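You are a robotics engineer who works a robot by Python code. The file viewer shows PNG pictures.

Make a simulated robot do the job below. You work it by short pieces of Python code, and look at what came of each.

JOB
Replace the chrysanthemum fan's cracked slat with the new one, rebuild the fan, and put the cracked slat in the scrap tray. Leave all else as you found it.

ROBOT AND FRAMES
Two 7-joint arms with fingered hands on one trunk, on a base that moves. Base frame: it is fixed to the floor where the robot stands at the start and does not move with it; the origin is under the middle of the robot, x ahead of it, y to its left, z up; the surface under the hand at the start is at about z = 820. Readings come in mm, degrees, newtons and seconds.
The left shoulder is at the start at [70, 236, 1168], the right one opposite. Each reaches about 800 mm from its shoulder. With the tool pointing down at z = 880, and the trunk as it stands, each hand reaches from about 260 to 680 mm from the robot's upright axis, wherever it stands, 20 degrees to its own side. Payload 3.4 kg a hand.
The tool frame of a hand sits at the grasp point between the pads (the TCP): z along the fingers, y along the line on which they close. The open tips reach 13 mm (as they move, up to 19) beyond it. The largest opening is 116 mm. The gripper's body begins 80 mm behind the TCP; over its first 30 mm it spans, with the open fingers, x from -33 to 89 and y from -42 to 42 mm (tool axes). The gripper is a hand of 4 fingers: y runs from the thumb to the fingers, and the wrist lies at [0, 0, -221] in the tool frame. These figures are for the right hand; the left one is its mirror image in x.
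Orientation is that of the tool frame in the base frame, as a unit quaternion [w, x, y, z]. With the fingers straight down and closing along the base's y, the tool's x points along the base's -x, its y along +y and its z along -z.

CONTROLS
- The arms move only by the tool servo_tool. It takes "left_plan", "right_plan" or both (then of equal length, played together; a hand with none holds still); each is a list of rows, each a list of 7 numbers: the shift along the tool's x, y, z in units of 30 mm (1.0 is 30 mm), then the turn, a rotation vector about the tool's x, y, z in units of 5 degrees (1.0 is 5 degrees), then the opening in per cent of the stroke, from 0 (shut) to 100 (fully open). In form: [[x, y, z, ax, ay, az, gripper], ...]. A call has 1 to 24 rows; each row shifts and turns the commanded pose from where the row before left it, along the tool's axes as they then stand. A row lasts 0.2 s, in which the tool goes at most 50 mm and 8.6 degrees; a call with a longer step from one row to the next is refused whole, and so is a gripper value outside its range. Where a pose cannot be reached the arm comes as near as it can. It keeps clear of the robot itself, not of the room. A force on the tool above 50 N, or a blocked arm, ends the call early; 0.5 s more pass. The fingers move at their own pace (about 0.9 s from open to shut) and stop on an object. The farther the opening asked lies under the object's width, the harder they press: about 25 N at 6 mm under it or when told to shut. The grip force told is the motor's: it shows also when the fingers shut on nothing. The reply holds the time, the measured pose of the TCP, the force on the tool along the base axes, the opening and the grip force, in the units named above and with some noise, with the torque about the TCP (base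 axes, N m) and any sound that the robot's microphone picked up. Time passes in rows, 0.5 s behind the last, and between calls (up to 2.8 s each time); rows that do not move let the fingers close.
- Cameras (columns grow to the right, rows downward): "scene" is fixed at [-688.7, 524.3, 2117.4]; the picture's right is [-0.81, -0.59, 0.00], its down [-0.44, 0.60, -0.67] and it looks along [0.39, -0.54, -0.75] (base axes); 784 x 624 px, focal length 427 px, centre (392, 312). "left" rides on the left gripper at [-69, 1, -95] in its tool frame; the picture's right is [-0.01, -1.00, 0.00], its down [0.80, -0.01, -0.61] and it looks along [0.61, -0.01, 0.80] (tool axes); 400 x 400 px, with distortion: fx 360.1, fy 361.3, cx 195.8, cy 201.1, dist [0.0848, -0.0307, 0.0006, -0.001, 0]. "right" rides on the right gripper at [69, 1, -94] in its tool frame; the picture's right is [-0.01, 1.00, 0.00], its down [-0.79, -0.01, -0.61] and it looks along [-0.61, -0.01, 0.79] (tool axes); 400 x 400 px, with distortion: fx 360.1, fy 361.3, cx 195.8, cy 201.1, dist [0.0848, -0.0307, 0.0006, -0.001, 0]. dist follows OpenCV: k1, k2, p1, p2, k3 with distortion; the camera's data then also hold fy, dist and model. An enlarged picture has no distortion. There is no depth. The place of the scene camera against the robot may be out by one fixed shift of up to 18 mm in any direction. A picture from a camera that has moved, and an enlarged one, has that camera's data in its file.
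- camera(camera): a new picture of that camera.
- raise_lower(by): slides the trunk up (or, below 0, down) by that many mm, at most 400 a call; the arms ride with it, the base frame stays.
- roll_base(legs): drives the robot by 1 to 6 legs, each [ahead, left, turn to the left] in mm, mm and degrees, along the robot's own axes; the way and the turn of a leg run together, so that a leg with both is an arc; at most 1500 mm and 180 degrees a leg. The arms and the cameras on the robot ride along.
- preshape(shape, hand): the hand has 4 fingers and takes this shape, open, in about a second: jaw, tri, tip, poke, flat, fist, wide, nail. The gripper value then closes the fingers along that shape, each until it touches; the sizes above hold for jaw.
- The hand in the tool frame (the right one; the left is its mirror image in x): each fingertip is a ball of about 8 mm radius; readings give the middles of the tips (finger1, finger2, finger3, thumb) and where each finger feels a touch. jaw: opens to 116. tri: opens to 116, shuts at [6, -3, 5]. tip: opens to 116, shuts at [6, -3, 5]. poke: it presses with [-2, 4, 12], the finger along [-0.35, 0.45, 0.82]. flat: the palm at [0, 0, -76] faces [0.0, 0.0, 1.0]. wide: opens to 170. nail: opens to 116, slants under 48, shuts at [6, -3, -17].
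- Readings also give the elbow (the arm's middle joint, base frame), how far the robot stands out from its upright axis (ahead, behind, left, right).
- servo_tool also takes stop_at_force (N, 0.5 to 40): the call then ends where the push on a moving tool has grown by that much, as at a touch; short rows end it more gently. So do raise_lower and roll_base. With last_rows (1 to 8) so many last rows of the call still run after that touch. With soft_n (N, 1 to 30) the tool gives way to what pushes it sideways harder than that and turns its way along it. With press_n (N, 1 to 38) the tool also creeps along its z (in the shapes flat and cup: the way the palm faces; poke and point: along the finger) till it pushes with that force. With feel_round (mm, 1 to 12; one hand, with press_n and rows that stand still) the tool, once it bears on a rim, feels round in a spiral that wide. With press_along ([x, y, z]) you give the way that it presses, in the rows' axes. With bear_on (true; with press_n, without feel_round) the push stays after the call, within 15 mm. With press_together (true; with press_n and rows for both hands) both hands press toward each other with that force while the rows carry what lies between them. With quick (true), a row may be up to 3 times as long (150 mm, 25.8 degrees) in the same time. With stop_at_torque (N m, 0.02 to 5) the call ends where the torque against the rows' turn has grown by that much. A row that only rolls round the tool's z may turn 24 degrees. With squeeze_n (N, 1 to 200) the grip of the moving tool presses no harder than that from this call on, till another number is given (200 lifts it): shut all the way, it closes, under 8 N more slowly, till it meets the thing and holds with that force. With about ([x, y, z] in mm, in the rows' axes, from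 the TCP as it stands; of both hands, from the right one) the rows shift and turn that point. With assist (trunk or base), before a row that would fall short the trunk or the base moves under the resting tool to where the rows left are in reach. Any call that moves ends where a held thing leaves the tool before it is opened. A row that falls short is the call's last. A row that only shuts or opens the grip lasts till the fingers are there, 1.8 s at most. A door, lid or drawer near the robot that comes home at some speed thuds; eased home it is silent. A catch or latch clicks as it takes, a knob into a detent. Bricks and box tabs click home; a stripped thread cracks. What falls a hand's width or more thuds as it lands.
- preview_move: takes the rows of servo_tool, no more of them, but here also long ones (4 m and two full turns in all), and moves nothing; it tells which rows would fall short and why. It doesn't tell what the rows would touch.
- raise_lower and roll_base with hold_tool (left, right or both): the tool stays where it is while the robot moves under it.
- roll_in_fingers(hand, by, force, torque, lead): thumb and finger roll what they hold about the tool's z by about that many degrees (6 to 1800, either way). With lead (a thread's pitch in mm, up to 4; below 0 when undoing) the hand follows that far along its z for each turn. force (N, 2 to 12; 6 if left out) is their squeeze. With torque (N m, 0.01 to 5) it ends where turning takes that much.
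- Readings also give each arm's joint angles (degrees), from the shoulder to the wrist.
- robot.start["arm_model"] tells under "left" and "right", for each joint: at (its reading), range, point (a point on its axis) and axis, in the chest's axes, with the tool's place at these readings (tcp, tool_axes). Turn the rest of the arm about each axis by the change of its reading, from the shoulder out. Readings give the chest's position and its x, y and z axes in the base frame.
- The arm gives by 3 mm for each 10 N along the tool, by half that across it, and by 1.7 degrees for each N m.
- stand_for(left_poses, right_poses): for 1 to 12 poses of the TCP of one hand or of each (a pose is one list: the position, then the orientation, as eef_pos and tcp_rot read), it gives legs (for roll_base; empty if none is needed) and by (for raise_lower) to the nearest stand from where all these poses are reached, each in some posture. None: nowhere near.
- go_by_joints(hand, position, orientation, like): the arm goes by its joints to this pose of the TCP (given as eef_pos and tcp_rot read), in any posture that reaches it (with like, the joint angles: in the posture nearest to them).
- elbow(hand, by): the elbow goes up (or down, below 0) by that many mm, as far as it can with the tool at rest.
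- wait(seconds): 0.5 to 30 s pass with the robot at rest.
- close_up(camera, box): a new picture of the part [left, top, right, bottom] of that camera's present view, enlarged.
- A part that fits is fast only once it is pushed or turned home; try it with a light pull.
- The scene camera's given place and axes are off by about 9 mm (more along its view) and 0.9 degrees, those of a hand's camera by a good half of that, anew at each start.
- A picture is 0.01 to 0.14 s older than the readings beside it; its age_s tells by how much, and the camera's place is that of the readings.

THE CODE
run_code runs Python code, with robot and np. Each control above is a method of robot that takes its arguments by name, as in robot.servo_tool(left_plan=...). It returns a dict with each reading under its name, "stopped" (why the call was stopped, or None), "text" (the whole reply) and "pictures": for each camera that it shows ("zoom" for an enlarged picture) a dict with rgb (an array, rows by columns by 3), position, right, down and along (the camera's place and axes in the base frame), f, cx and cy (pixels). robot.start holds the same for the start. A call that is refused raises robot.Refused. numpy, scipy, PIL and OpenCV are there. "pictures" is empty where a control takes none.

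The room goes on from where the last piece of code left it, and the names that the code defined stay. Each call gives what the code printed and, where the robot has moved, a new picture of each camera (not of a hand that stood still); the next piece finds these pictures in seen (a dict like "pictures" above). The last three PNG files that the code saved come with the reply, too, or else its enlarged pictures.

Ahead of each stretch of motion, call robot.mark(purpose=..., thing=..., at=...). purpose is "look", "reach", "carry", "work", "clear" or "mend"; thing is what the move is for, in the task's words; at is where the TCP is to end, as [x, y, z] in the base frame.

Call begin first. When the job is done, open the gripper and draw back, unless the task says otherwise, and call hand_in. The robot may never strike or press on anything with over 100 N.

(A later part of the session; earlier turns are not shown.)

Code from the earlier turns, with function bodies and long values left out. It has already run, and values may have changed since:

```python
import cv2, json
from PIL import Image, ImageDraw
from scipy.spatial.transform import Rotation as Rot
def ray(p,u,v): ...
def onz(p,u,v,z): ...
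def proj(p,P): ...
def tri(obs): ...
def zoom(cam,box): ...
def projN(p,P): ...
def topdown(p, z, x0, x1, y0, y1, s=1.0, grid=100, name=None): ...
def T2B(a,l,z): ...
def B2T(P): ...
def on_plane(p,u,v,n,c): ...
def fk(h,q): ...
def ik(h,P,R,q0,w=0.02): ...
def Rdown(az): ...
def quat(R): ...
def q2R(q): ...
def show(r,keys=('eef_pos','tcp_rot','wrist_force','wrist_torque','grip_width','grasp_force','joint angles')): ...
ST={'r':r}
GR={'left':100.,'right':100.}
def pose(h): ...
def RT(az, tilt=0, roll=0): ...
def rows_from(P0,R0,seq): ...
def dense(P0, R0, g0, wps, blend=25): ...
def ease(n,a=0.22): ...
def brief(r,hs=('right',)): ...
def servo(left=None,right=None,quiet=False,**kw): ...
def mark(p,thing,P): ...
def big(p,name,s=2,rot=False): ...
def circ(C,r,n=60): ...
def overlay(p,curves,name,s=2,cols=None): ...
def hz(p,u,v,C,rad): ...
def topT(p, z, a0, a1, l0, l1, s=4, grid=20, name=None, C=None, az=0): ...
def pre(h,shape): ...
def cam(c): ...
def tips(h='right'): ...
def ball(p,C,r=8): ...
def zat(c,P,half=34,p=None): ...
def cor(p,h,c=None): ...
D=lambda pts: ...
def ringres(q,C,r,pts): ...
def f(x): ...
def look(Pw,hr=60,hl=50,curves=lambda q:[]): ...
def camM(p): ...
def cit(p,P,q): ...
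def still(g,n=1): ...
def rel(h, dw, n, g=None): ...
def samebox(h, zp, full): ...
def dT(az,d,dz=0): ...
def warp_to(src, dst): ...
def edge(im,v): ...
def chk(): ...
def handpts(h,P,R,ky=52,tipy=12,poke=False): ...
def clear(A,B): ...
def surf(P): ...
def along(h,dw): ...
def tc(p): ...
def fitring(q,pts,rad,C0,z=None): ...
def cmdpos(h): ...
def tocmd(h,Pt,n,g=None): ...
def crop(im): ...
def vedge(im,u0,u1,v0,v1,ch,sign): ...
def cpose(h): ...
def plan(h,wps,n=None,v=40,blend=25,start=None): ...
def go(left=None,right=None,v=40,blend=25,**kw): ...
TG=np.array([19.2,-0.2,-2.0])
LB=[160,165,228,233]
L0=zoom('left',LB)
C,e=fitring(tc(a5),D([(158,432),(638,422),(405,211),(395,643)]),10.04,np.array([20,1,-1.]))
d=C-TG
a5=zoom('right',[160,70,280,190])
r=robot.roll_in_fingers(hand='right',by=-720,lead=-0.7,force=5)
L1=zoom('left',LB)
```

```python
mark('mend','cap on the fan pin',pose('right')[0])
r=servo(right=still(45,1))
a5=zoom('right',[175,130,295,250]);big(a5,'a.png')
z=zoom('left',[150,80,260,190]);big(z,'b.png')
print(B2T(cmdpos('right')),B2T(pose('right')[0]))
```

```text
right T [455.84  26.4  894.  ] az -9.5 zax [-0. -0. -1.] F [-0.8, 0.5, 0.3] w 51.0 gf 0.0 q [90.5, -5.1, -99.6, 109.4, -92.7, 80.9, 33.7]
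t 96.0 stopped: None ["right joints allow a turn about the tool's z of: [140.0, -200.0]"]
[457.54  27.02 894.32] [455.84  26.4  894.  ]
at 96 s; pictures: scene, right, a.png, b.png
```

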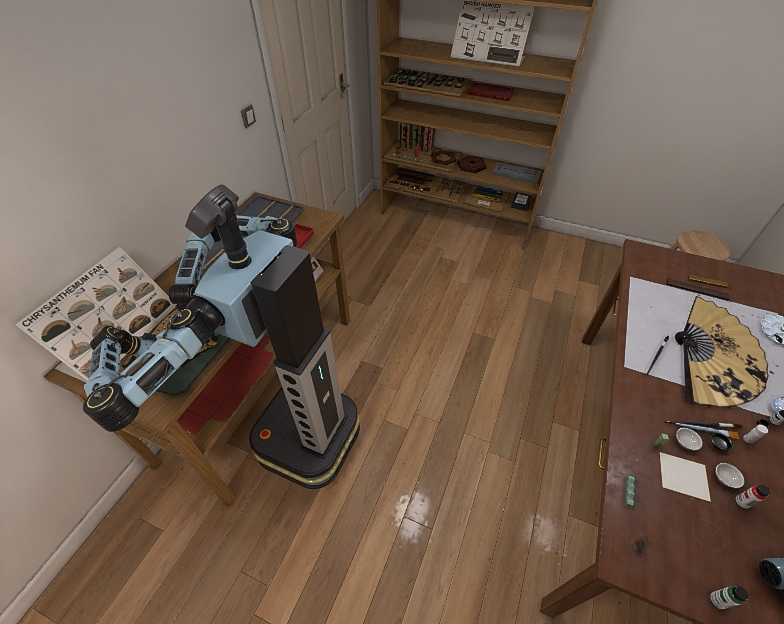

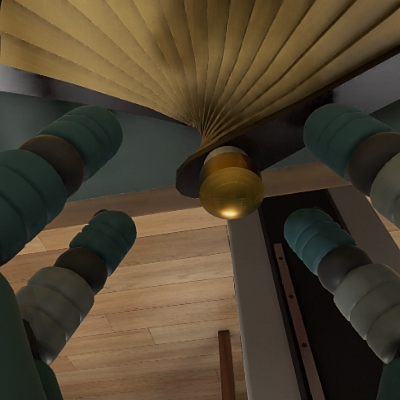

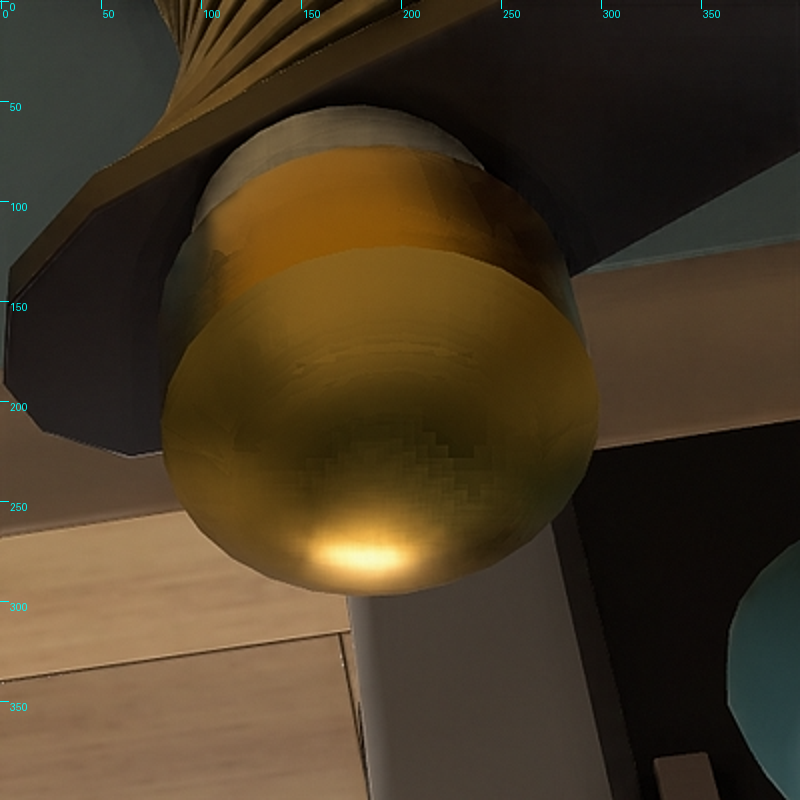

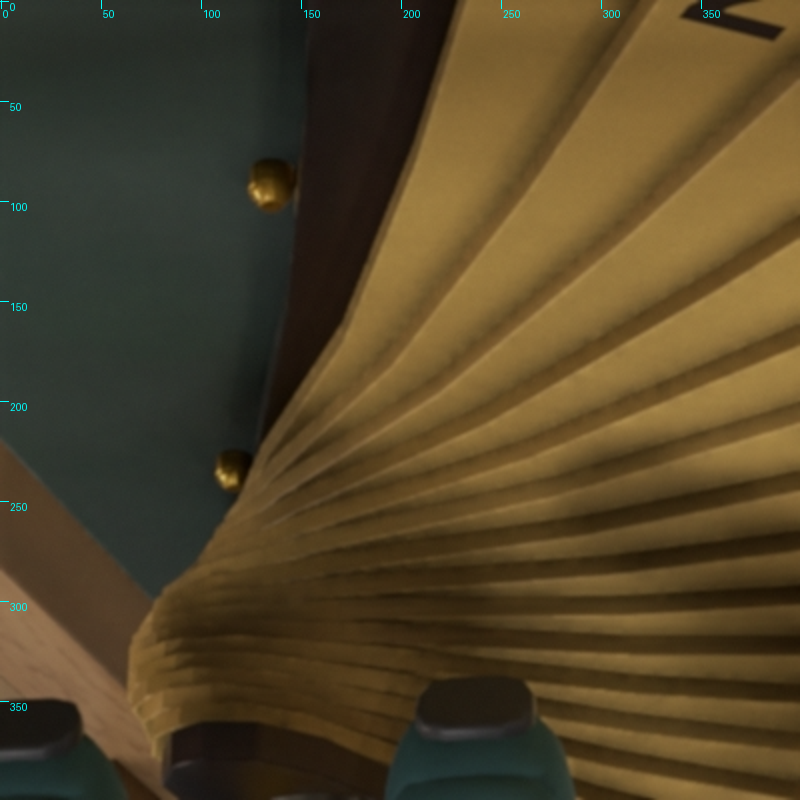

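```python
C,e=fitring(tc(a5),D([(161,420),(599,412),(392,246)]),10.04,np.array([0,5,-2.]));print(C,e)
C2,e=fitring(tc(a5),D([(161,420),(599,412),(392,246)]),10.04,np.array([0,5,-2.]),z=-2.0);print(C2,e)
P,R=pose('right');CAP=P+R@C2;print(B2T(CAP))
TG=np.array([19.2,-0.2,-2.0])
def arc(h,Cw,off,az0,az1,n,g,dz=0,start=None,ez=True):
    # rows that keep tool point `off` on the world point Cw while the tool turns from az0 to az1
    P0,R0=start or cpose(h);d0=P0+R0@off-Cw;seq=[]
    us=ease(n,0.15) if ez else (np.arange(n)+1)/n
    for i,u in enumerate(us):
        R=RT(az0+(az1-az0)*u);w_=max(0,1-(i+1)/min(n,5))
        seq.append((Cw+d0*w_+[0,0,dz*u]-R@off,R,g[i] if hasattr(g,'__len__') else g))
    return rows_from(P0,R0,seq)
def azof(h='right'):
    R=pose(h)[1];return np.degrees(np.arctan2(R[1,0],R[0,0]))-12.6
rows=arc('right',CAP,TG,azof(),-135,9,[45]*5+[38,32,28,28])
t=robot.preview_move(right_plan=rows+arc('right',CAP,TG,-135,185,14,28,start=(CAP-RT(-135)@TG,RT(-135)),ez=False))['text'];print(t)
if 'short' not in t:
    mark('reach','cap on the fan pin',CAP-RT(-135)@TG)
    r=servo(right=rows,quick=True)
    a5=zoom('right',[160,70,280,190]);overlay(tc(a5),[circ(TG,10)],'a.png')
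```

```text
[ 1.53  5.75 -1.79] [ 0. -0.  0.]
[ 1.66  5.73 -2.  ] [-0.02 -0.02  0.  ]
[456.53  20.48 896.01]
every row is in reach
right fingertips at the last pose, as now bent (base frame): [[431.0, 152.0, 889.0], [467.0, 164.0, 889.0], [488.0, 99.0, 889.0], [452.0, 87.0, 889.0]]
right T [469.99  32.87 896.3 ] az -135.1 zax [ 0.   -0.01 -1.  ] F [0.2, 0.1, -0.8] w 31.7 gf 0.1 q [88.0, -5.3, -98.0, 106.3, -94.3, 83.3, 156.7]
t 98.4 stopped: None ["right joints allow a turn about the tool's z of: [10.0, -320.0]"]
at 98 s; pictures: scene, right, a.png
```

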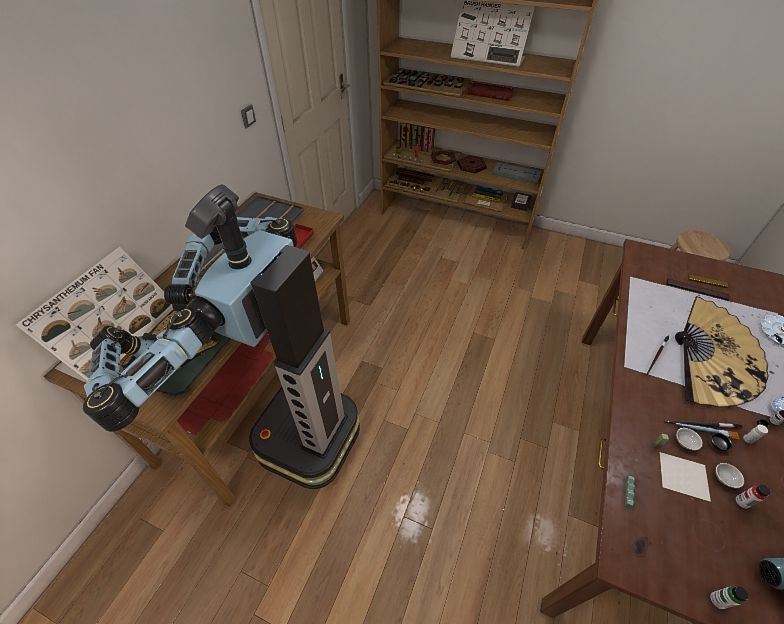

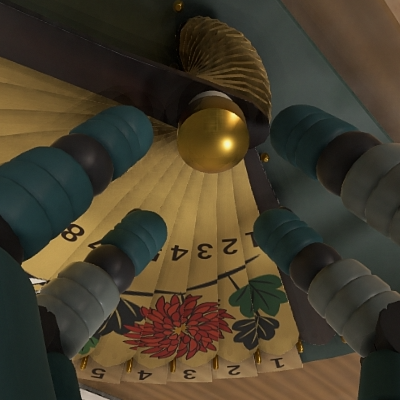

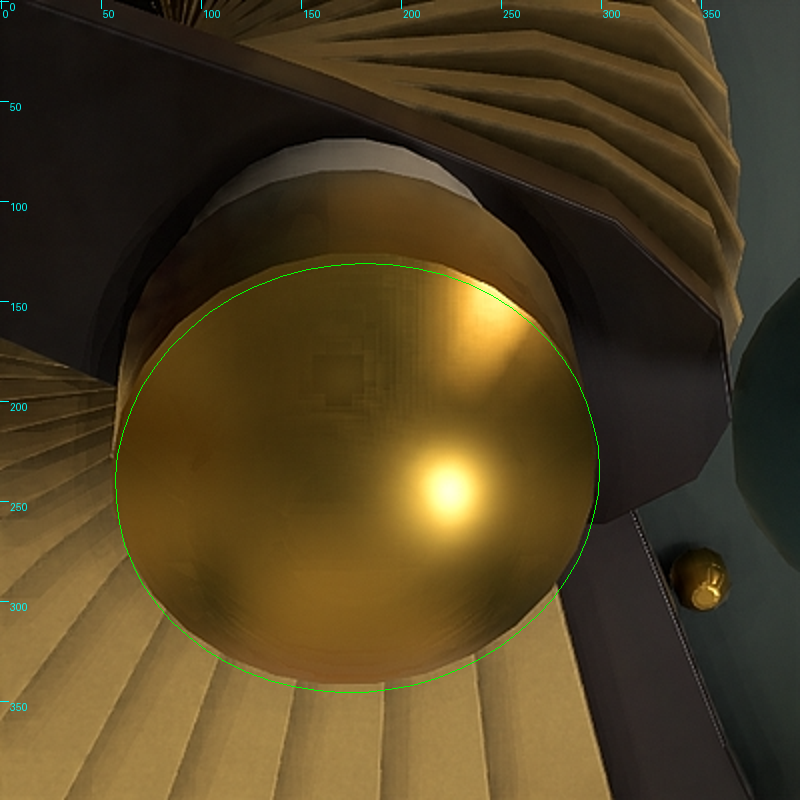

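```python
L1=zoom('left',LB)
off=np.array([19.2,0.1,-2.0])
P0,R0=cpose('right');CW=P0+R0@off;print(B2T(CW))
mark('work','cap on the fan pin',CW-RT(180)@off)
r=servo(right=still(0,1),squeeze_n=7,quiet=True);print(r.get('right_touch'),r['right_wrist_force'],r['t'])
r=servo(right=arc('right',CW,off,-135,180,22,0,dz=0.6,start=(P0,R0)),quick=True)
L2=zoom('left',LB);pB=zoom('right',[160,70,280,190])
Image.fromarray(np.hstack([L1['rgb'],L2['rgb'],pB['rgb']])).resize((1800,600),Image.BICUBIC).save('a.png')
```

```text
[456.34  20.63 895.98]
[None, None, None, [19.7, -10.7, 4.7]] [0.8, 0.4, 0.8] 99.8
right T [474.54  21.6  894.7 ] az -179.5 zax [-0.    0.01 -1.  ] F [0.8, -0.3, -0.1] w 10.6 gf 6.8 q [93.4, -3.0, -101.2, 109.0, -90.6, 77.8, -159.3]
t 104.7 stopped: None ['right_touch: [[17.6, 9.8, 4.3], -, -, [19.5, -8.9, 3.6]]', "right joints allow a turn about the tool's z of: [330.0, -10.0]"]
at 105 s; pictures: scene, right, a.png
```

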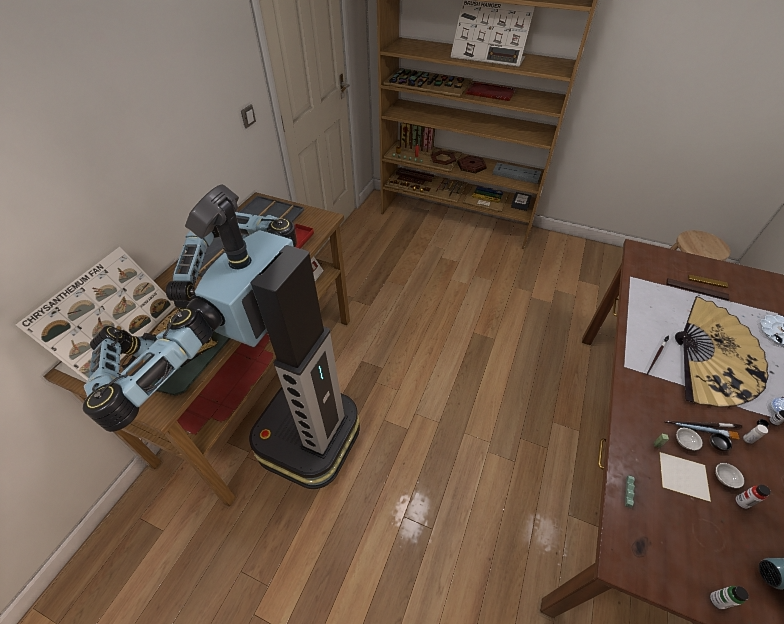

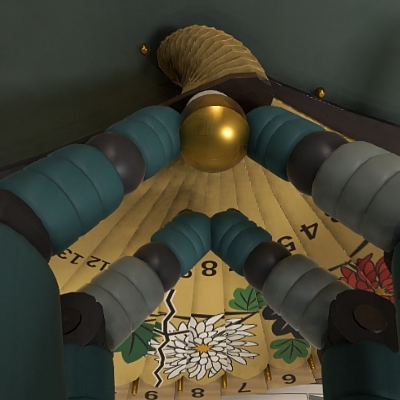

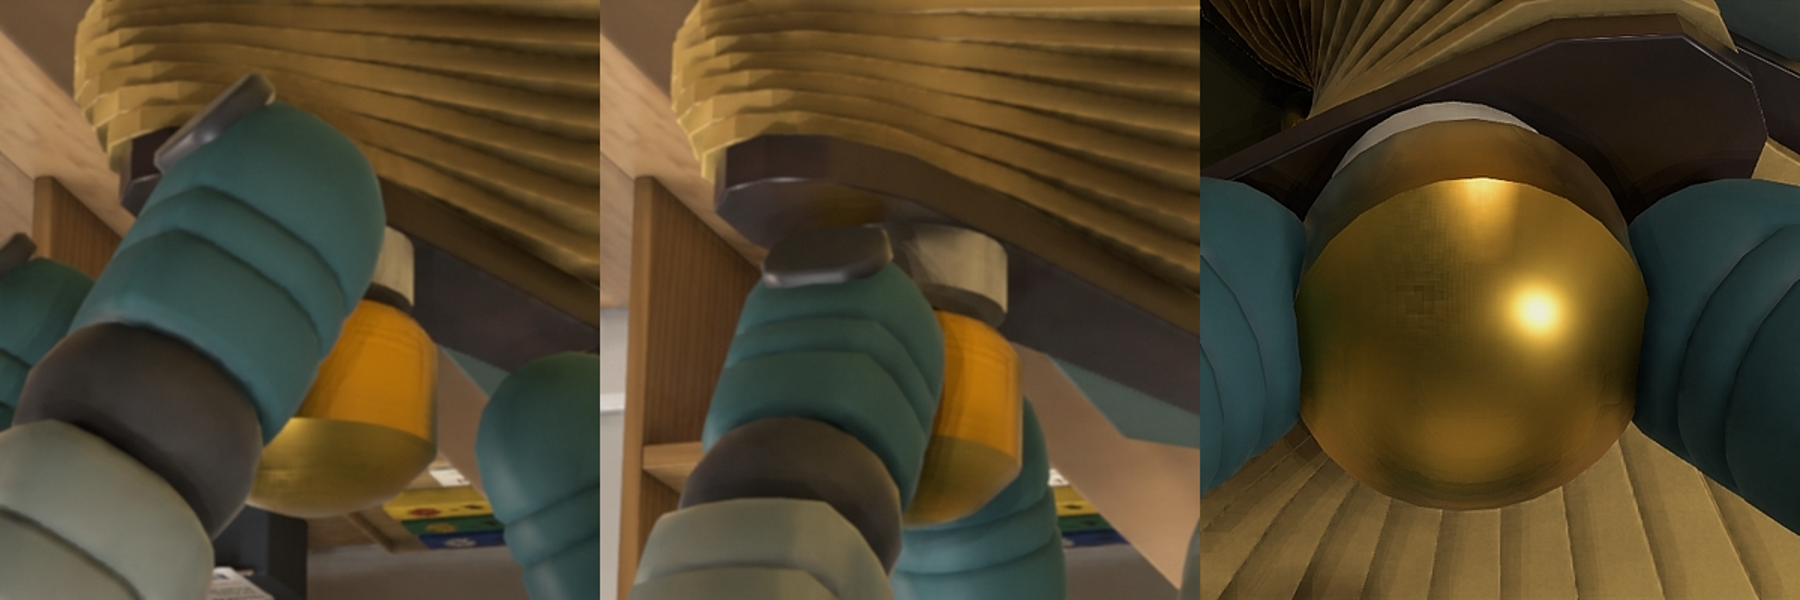

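```python
def match(ref,cur,box,s=40):
    u0,v0,u1,v1=box;T_=ref[v0:v1,u0:u1];U0,V0=max(0,u0-s),max(0,v0-s)
    m=cv2.matchTemplate(np.ascontiguousarray(cur[V0:min(400,v1+s),U0:min(400,u1+s)]),np.ascontiguousarray(T_),cv2.TM_CCOEFF_NORMED)
    j,i=np.unravel_index(m.argmax(),m.shape);di=dj=0
    if 0<i<m.shape[1]-1:di=.5*(m[j,i-1]-m[j,i+1])/(m[j,i-1]-2*m[j,i]+m[j,i+1])
    if 0<j<m.shape[0]-1:dj=.5*(m[j-1,i]-m[j+1,i])/(m[j-1,i]-2*m[j,i]+m[j+1,i])
    return np.array([U0+i+di-u0,V0+j+dj-v0]),float(m.max())
Rref=a5;Lref=L1
def capstate():
    Lc=zoom('left',LB);Rc=zoom('right',[160,70,280,190])
    dc,s1=match(Lref['rgb'],Lc['rgb'],(225,250,288,315),70);dg,s2=match(Lref['rgb'],Lc['rgb'],(290,60,370,200),28)
    dr,s3=match(Rref['rgb'],Rc['rgb'],(80,135,280,325),60)
    rise=(dc[1]-dg[1])*250/2120/np.cos(np.radians(16))
    print('rise %.2f'%rise,'cap',dc,round(s1,2),'guard',dg,round(s2,2),'hand cam',dr,round(s3,2))
    Image.fromarray(np.hstack([Lc['rgb'],Rc['rgb']])).resize((1400,700),Image.BICUBIC).save('a.png')
    return rise,dr
def back(CW,az1=180):
    mark('reach','cap on the fan pin',CW-RT(-135)@off)
    return servo(right=still(28,1)+arc('right',CW,off,az1,-135,16,28,start=(cmdpos('right'),RT(az1))),quick=True,quiet=True)
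CW=CW+[0,0,0.8]
r=back(CW);brief(r);rise,dr=capstate()
```

```text
right T [469.72  33.95 896.1 ] az -135.0 zax [-0.    0.01 -1.  ] F [-0.7, 0.4, 0.3] w 33.6 gf 0.1 q [87.7, -4.9, -98.0, 106.8, -94.7, 82.8, 156.6]
t 109.5 stopped: None ["right joints allow a turn about the tool's z of: [10.0, -320.0]"]
rise 0.65 cap [-0.35  6.24] 0.99 guard [-2.89  0.96] 0.99 hand cam [-9.28  3.96] 0.99
at 109 s; pictures: scene, right, a.png
```

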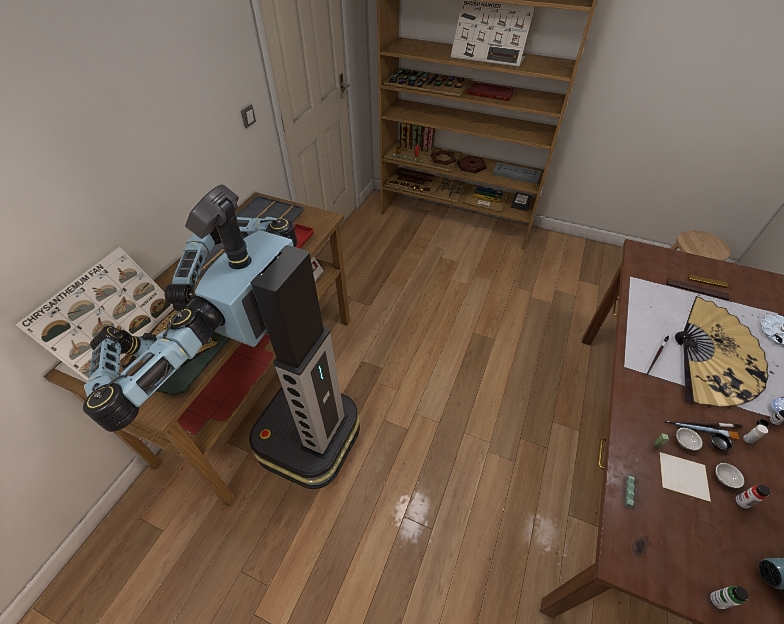

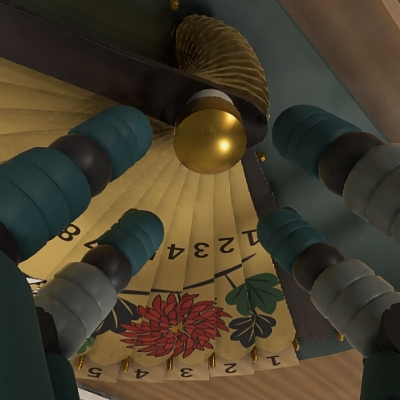

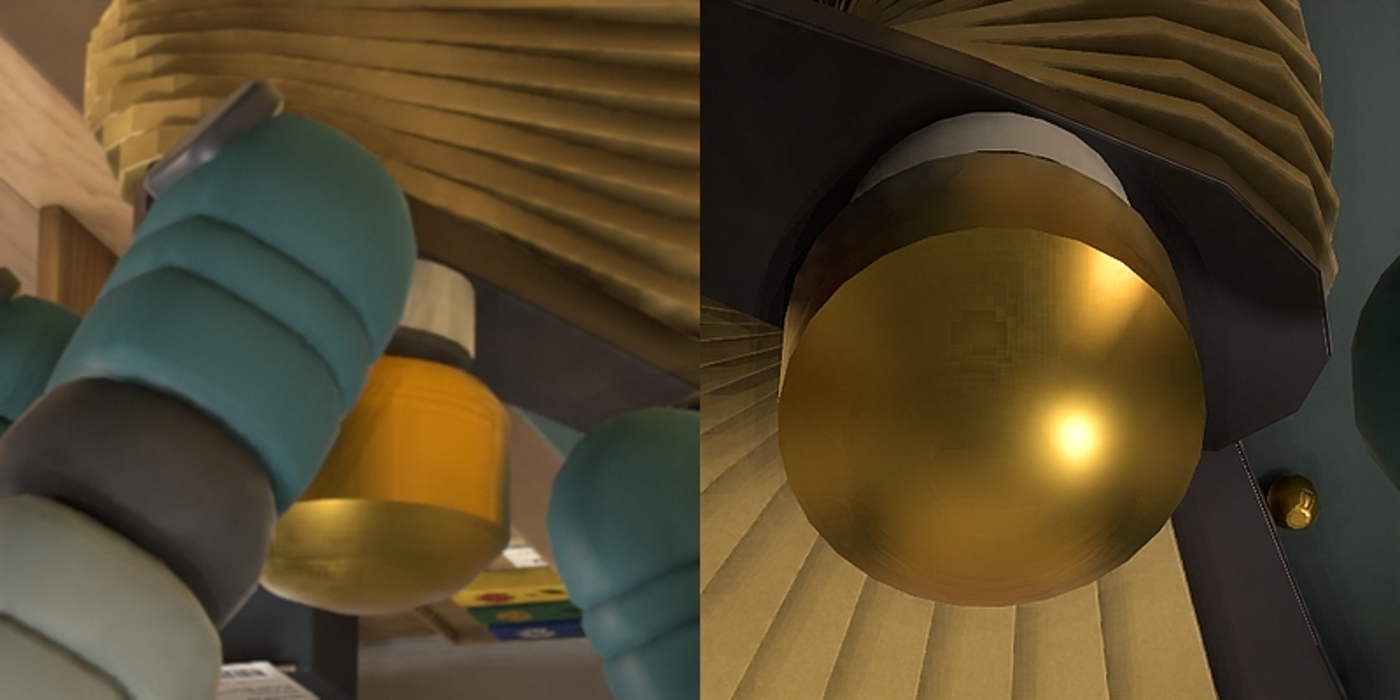

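```python
L2ref=L2
def stroke(CW,pull=2.5):
    mark('work','cap on the fan pin',CW-RT(180)@off)
    st=(cmdpos('right'),RT(-135))
    rows=arc('right',CW,off,-135,180,22,0,dz=0.7+pull,start=st)
    r=servo(right=still(0,1)+rows,quick=True,squeeze_n=7,quiet=True)
    Lc=zoom('left',LB)
    dg,s2=match(L2ref['rgb'],Lc['rgb'],(290,60,370,200),28);dt,s3=match(L2ref['rgb'],Lc['rgb'],(50,30,170,140),28)
    print('z',r['right_eef_pos'][2],'F',r['right_wrist_force'],r.get('right_touch'),r['stopped'],'guard',dg,round(s2,2),'tail',dt,round(s3,2))
    Image.fromarray(np.hstack([L2ref['rgb'],Lc['rgb']])).resize((1400,700),Image.BICUBIC).save('b.png')
    return dt
CW=CW+RT(-135)@[0,-0.3,0]
dt=stroke(CW)
```

```text
z 897.7 F [0.6, 1.7, -0.7] [[20.9, 8.1, 3.5], None, None, [20.3, -10.2, 3.7]] None guard [-20.38  28.  ] 0.91 tail [-13.51  28.  ] 0.78
at 115 s; pictures: scene, right, b.png
```

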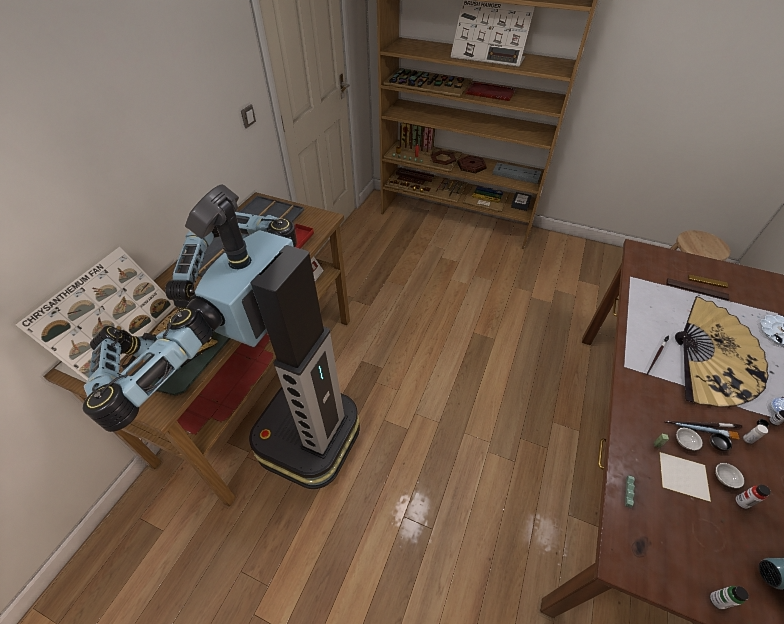

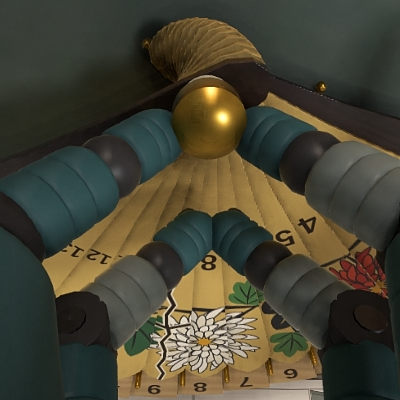

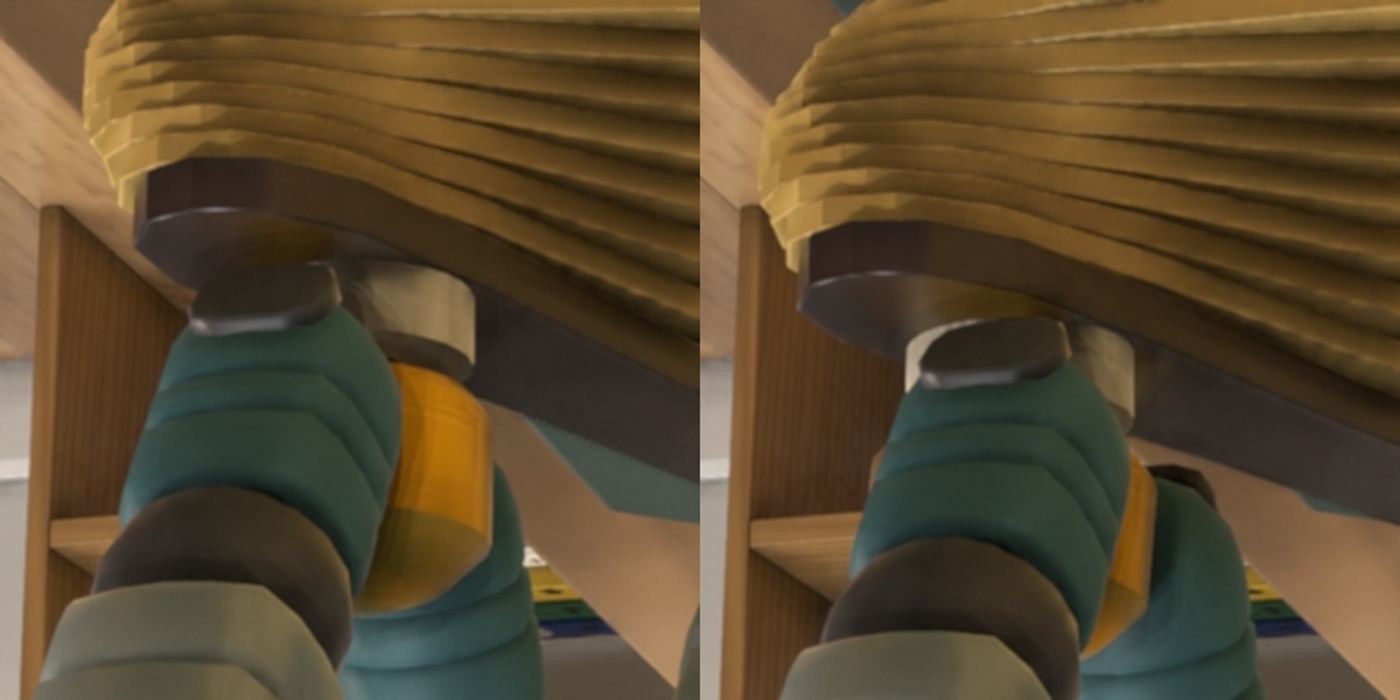

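```python
zP0=z
zP=zoom('left',[150,80,260,190]);zT=zoom('right',[120,5,220,105]);zU=zoom('right',[270,40,370,140])
Image.fromarray(np.hstack([zP0['rgb'],zP['rgb']])).resize((1600,800),Image.BICUBIC).save('a.png')
Image.fromarray(np.hstack([zT['rgb'],zU['rgb']])).resize((1600,800),Image.BICUBIC).save('b.png')
print(match(zP0['rgb'],zP['rgb'],(115,70,150,112),30),match(zP0['rgb'],zP['rgb'],(100,215,124,255),30))
print(B2T(cmdpos('right')),B2T(pose('right')[0]))
```

```text
(array([-0.74,  0.24]), 0.9477968811988831) (array([-0.31,  0.22]), 0.8431028127670288)
[476.2   20.36 898.15] [476.49  20.24 897.7 ]
at 115 s; pictures: scene, a.png, b.png
```

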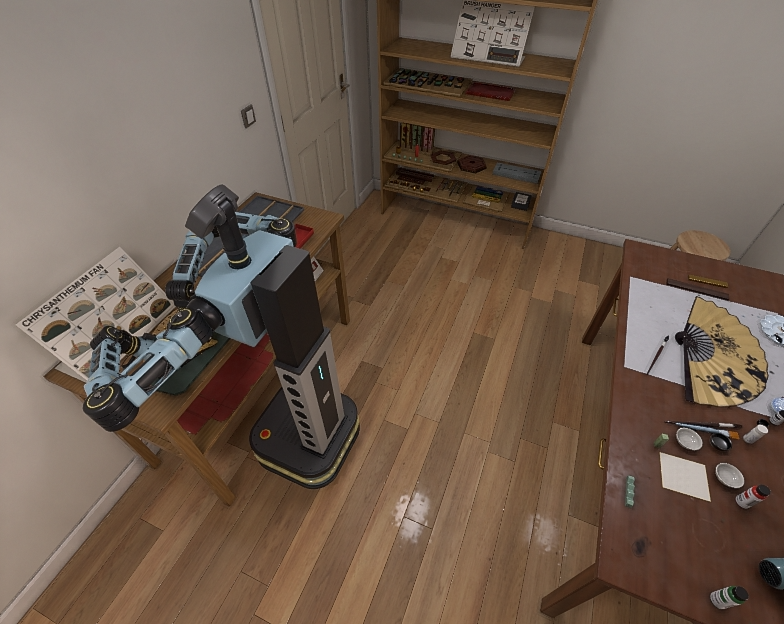

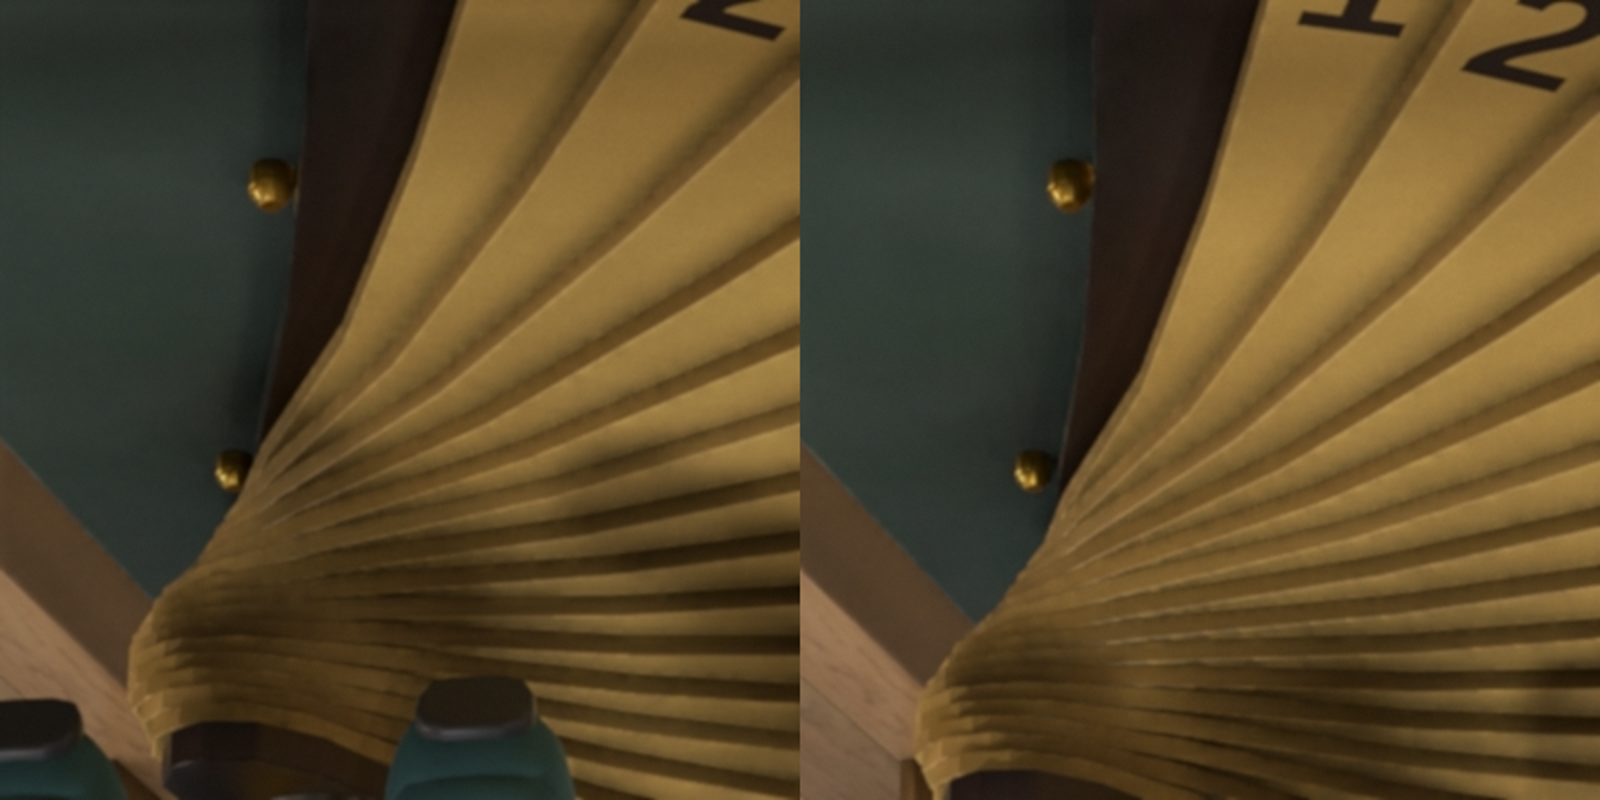

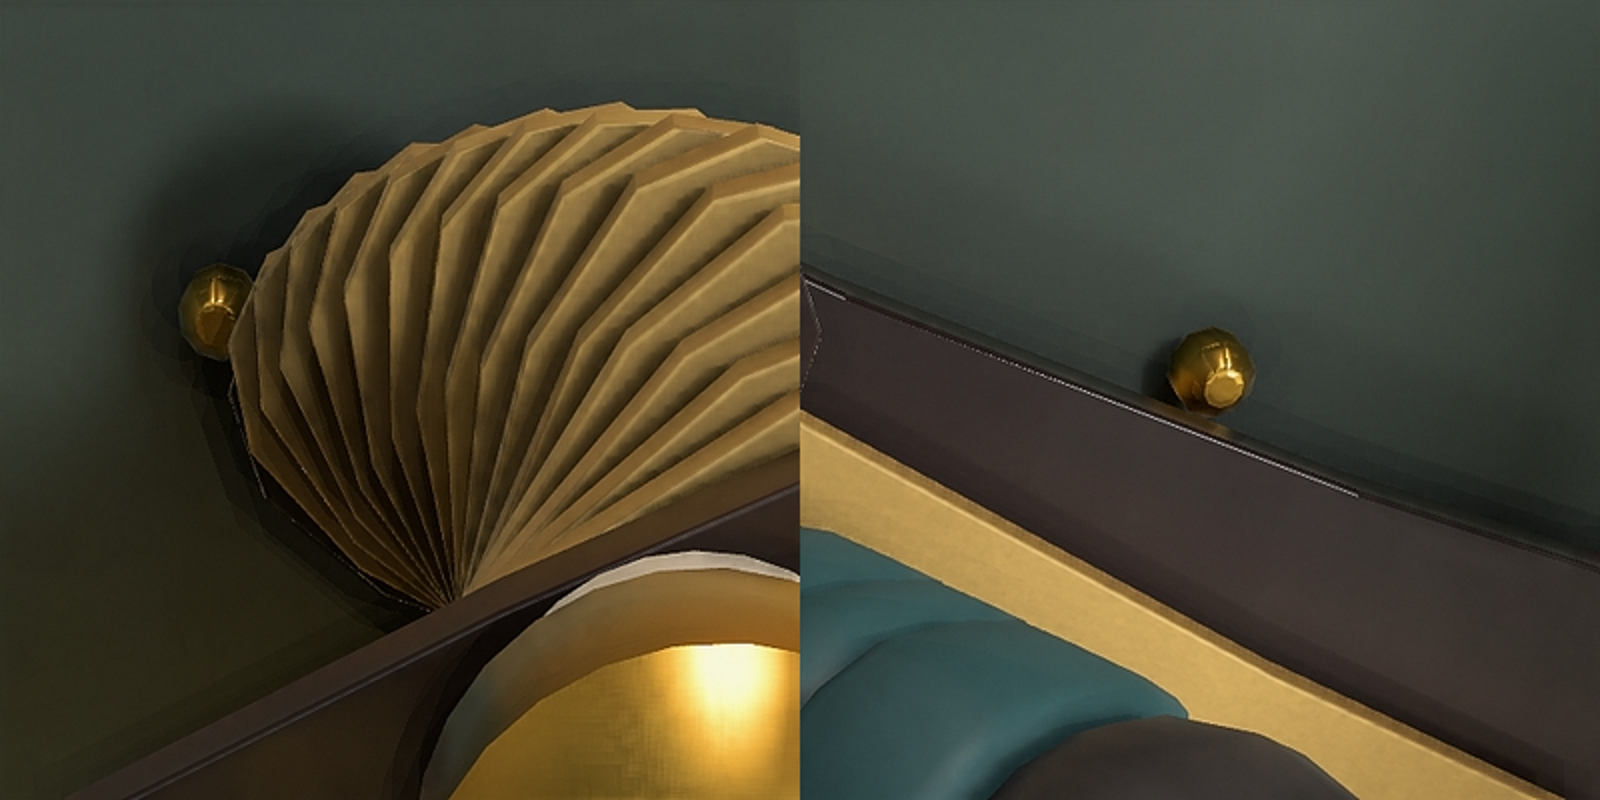

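```python
mark('mend','fan stack back between its pegs',pose('right')[0]+dT(62,3.6,-3))
r=servo(right=rel('right',dT(62,3.6,0.6),3)+still(0,1))
def pegview():
    zP=zoom('left',[150,80,260,190]);zT=zoom('right',[120,5,220,105])
    Image.fromarray(np.hstack([zP0['rgb'],zP['rgb'],zT['rgb']])).resize((1950,650),Image.BICUBIC).save('a.png');return zP
zP=pegview()
```

```text
right T [478.12  22.95 897.6 ] az -179.9 zax [ 0.  0. -1.] F [0.1, -0.5, -0.8] w 12.1 gf 7.0 q [93.4, -3.3, -100.6, 108.0, -90.2, 78.6, -159.5]
t 116.7 stopped: None ['right_touch: [[20.7, 8.4, 4.7], -, -, [19.9, -10.0, 3.8]]', "right joints allow a turn about the tool's z of: [330.0, -10.0]"]
at 117 s; pictures: scene, right, a.png
```

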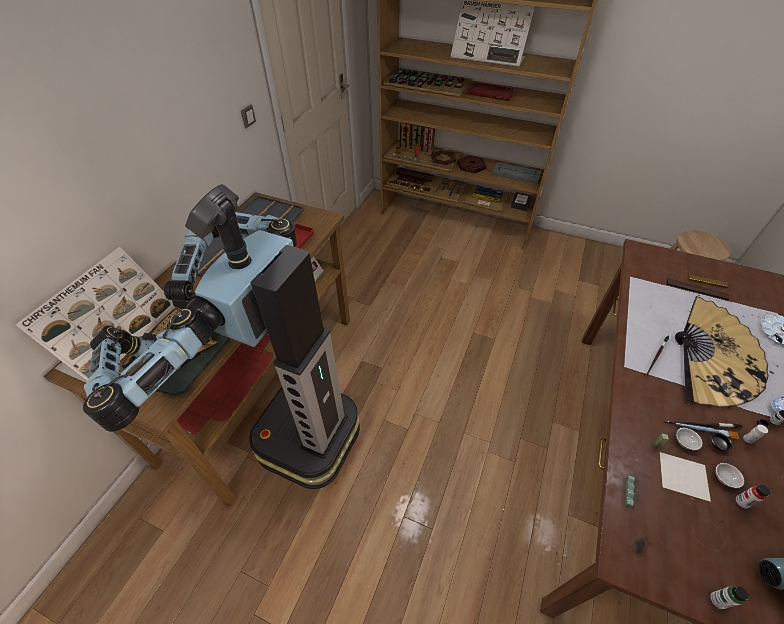

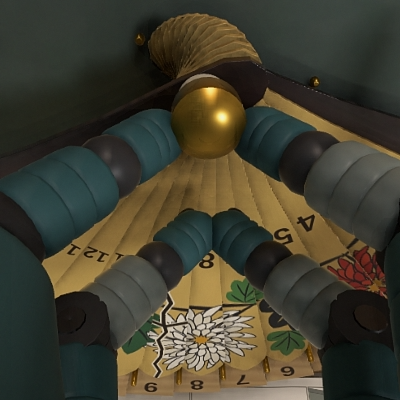

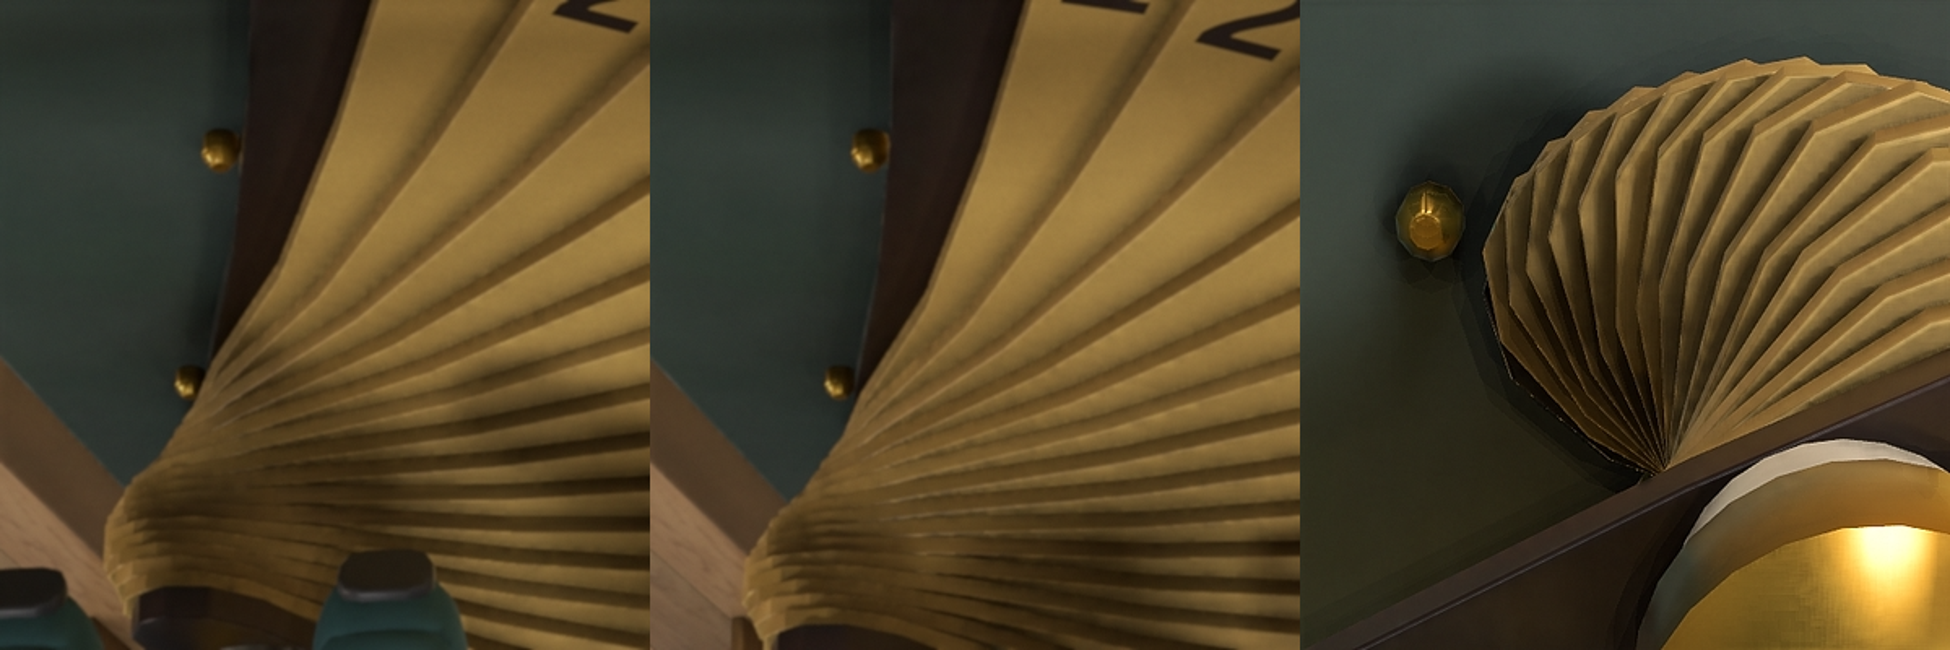

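```python
r=servo(right=rel('right',dT(-10,0.8,-0.8),1)+rel('right',[0,0,-3.4],3)+still(0,2),stop_at_force=4)
zP=pegview()
```

```text
right T [477.97  24.11 895.5 ] az -179.9 zax [-0. -0. -1.] F [0.4, 0.3, 1.3] w 10.9 gf 7.1 q [93.1, -3.4, -101.0, 107.8, -90.5, 78.3, -159.7]
t 118.5 stopped: None ['right_touch: [[20.8, 7.6, 4.6], -, -, [20.4, -9.9, 4.1]]', "right joints allow a turn about the tool's z of: [330.0, -10.0]"]
at 118 s; pictures: scene, right, a.png
```

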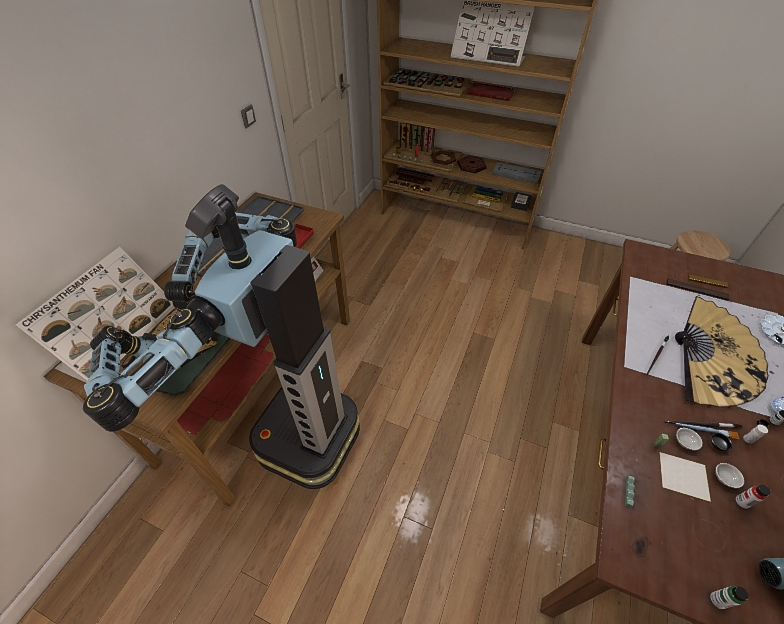

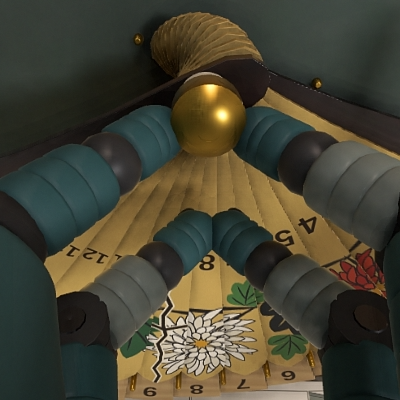

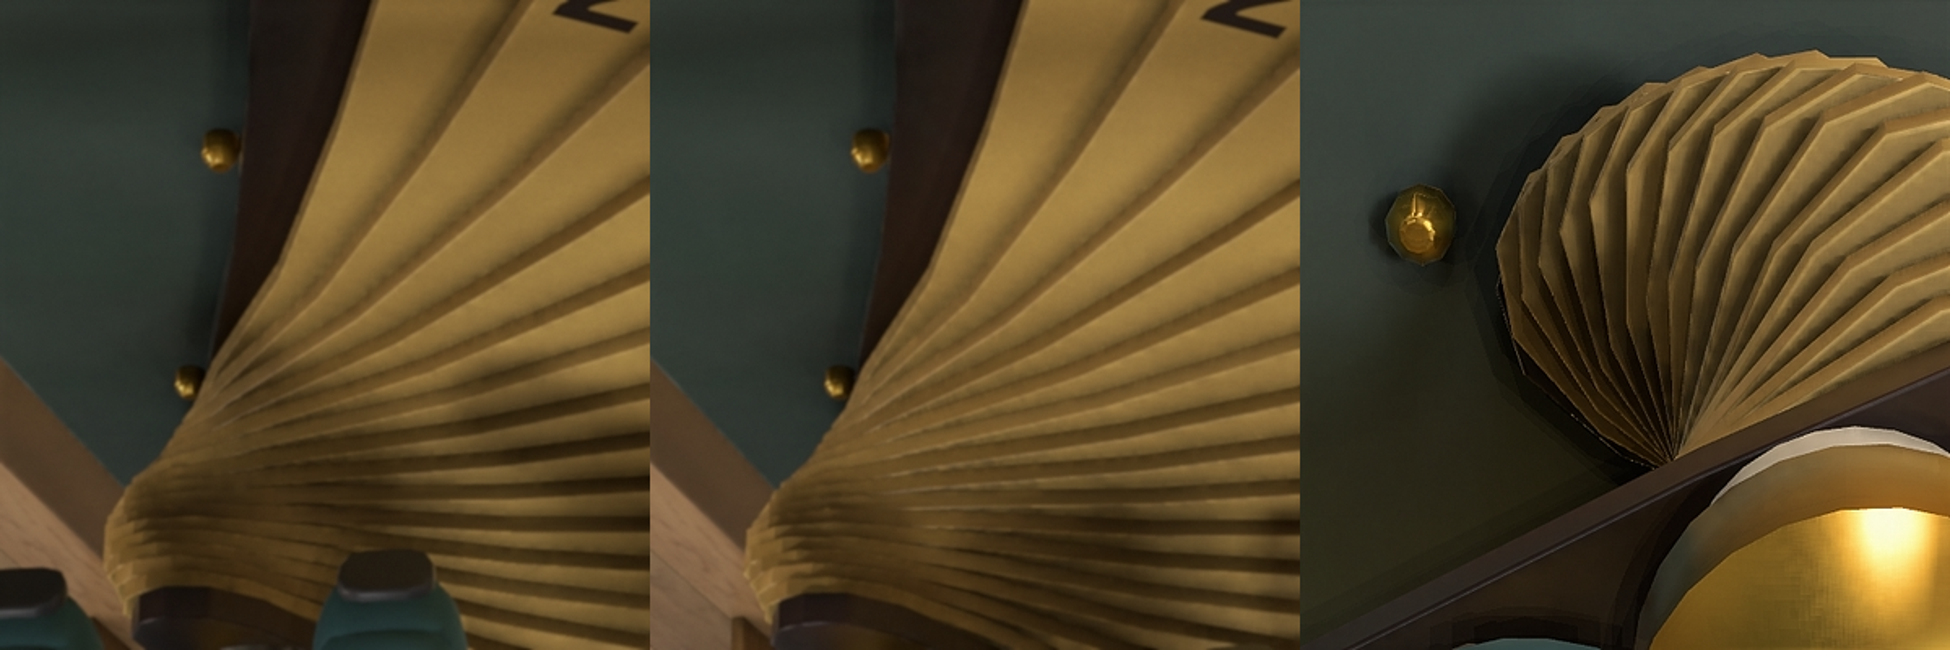

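```python
CW=CW+[0,0,0.7]
r=back(CW);brief(r);rise,dr=capstate()
zP=zoom('left',[150,80,260,190]);Image.fromarray(np.hstack([zP0['rgb'],zP['rgb']])).resize((1400,700),Image.BICUBIC).save('b.png')
```

```text
right T [470.92  32.45 894.6 ] az -134.9 zax [ 0.  0. -1.] F [0.0, 0.4, 0.6] w 34.4 gf 0.0 q [87.3, -4.9, -97.9, 106.6, -95.1, 83.3, 156.5]
t 123.3 stopped: None ["right joints allow a turn about the tool's z of: [10.0, -320.0]"]
rise 1.14 cap [-0.31  8.45] 0.99 guard [-1.41 -0.85] 0.98 hand cam [ 3.81 -6.51] 0.98
at 123 s; pictures: scene, right, a.png, b.png
```

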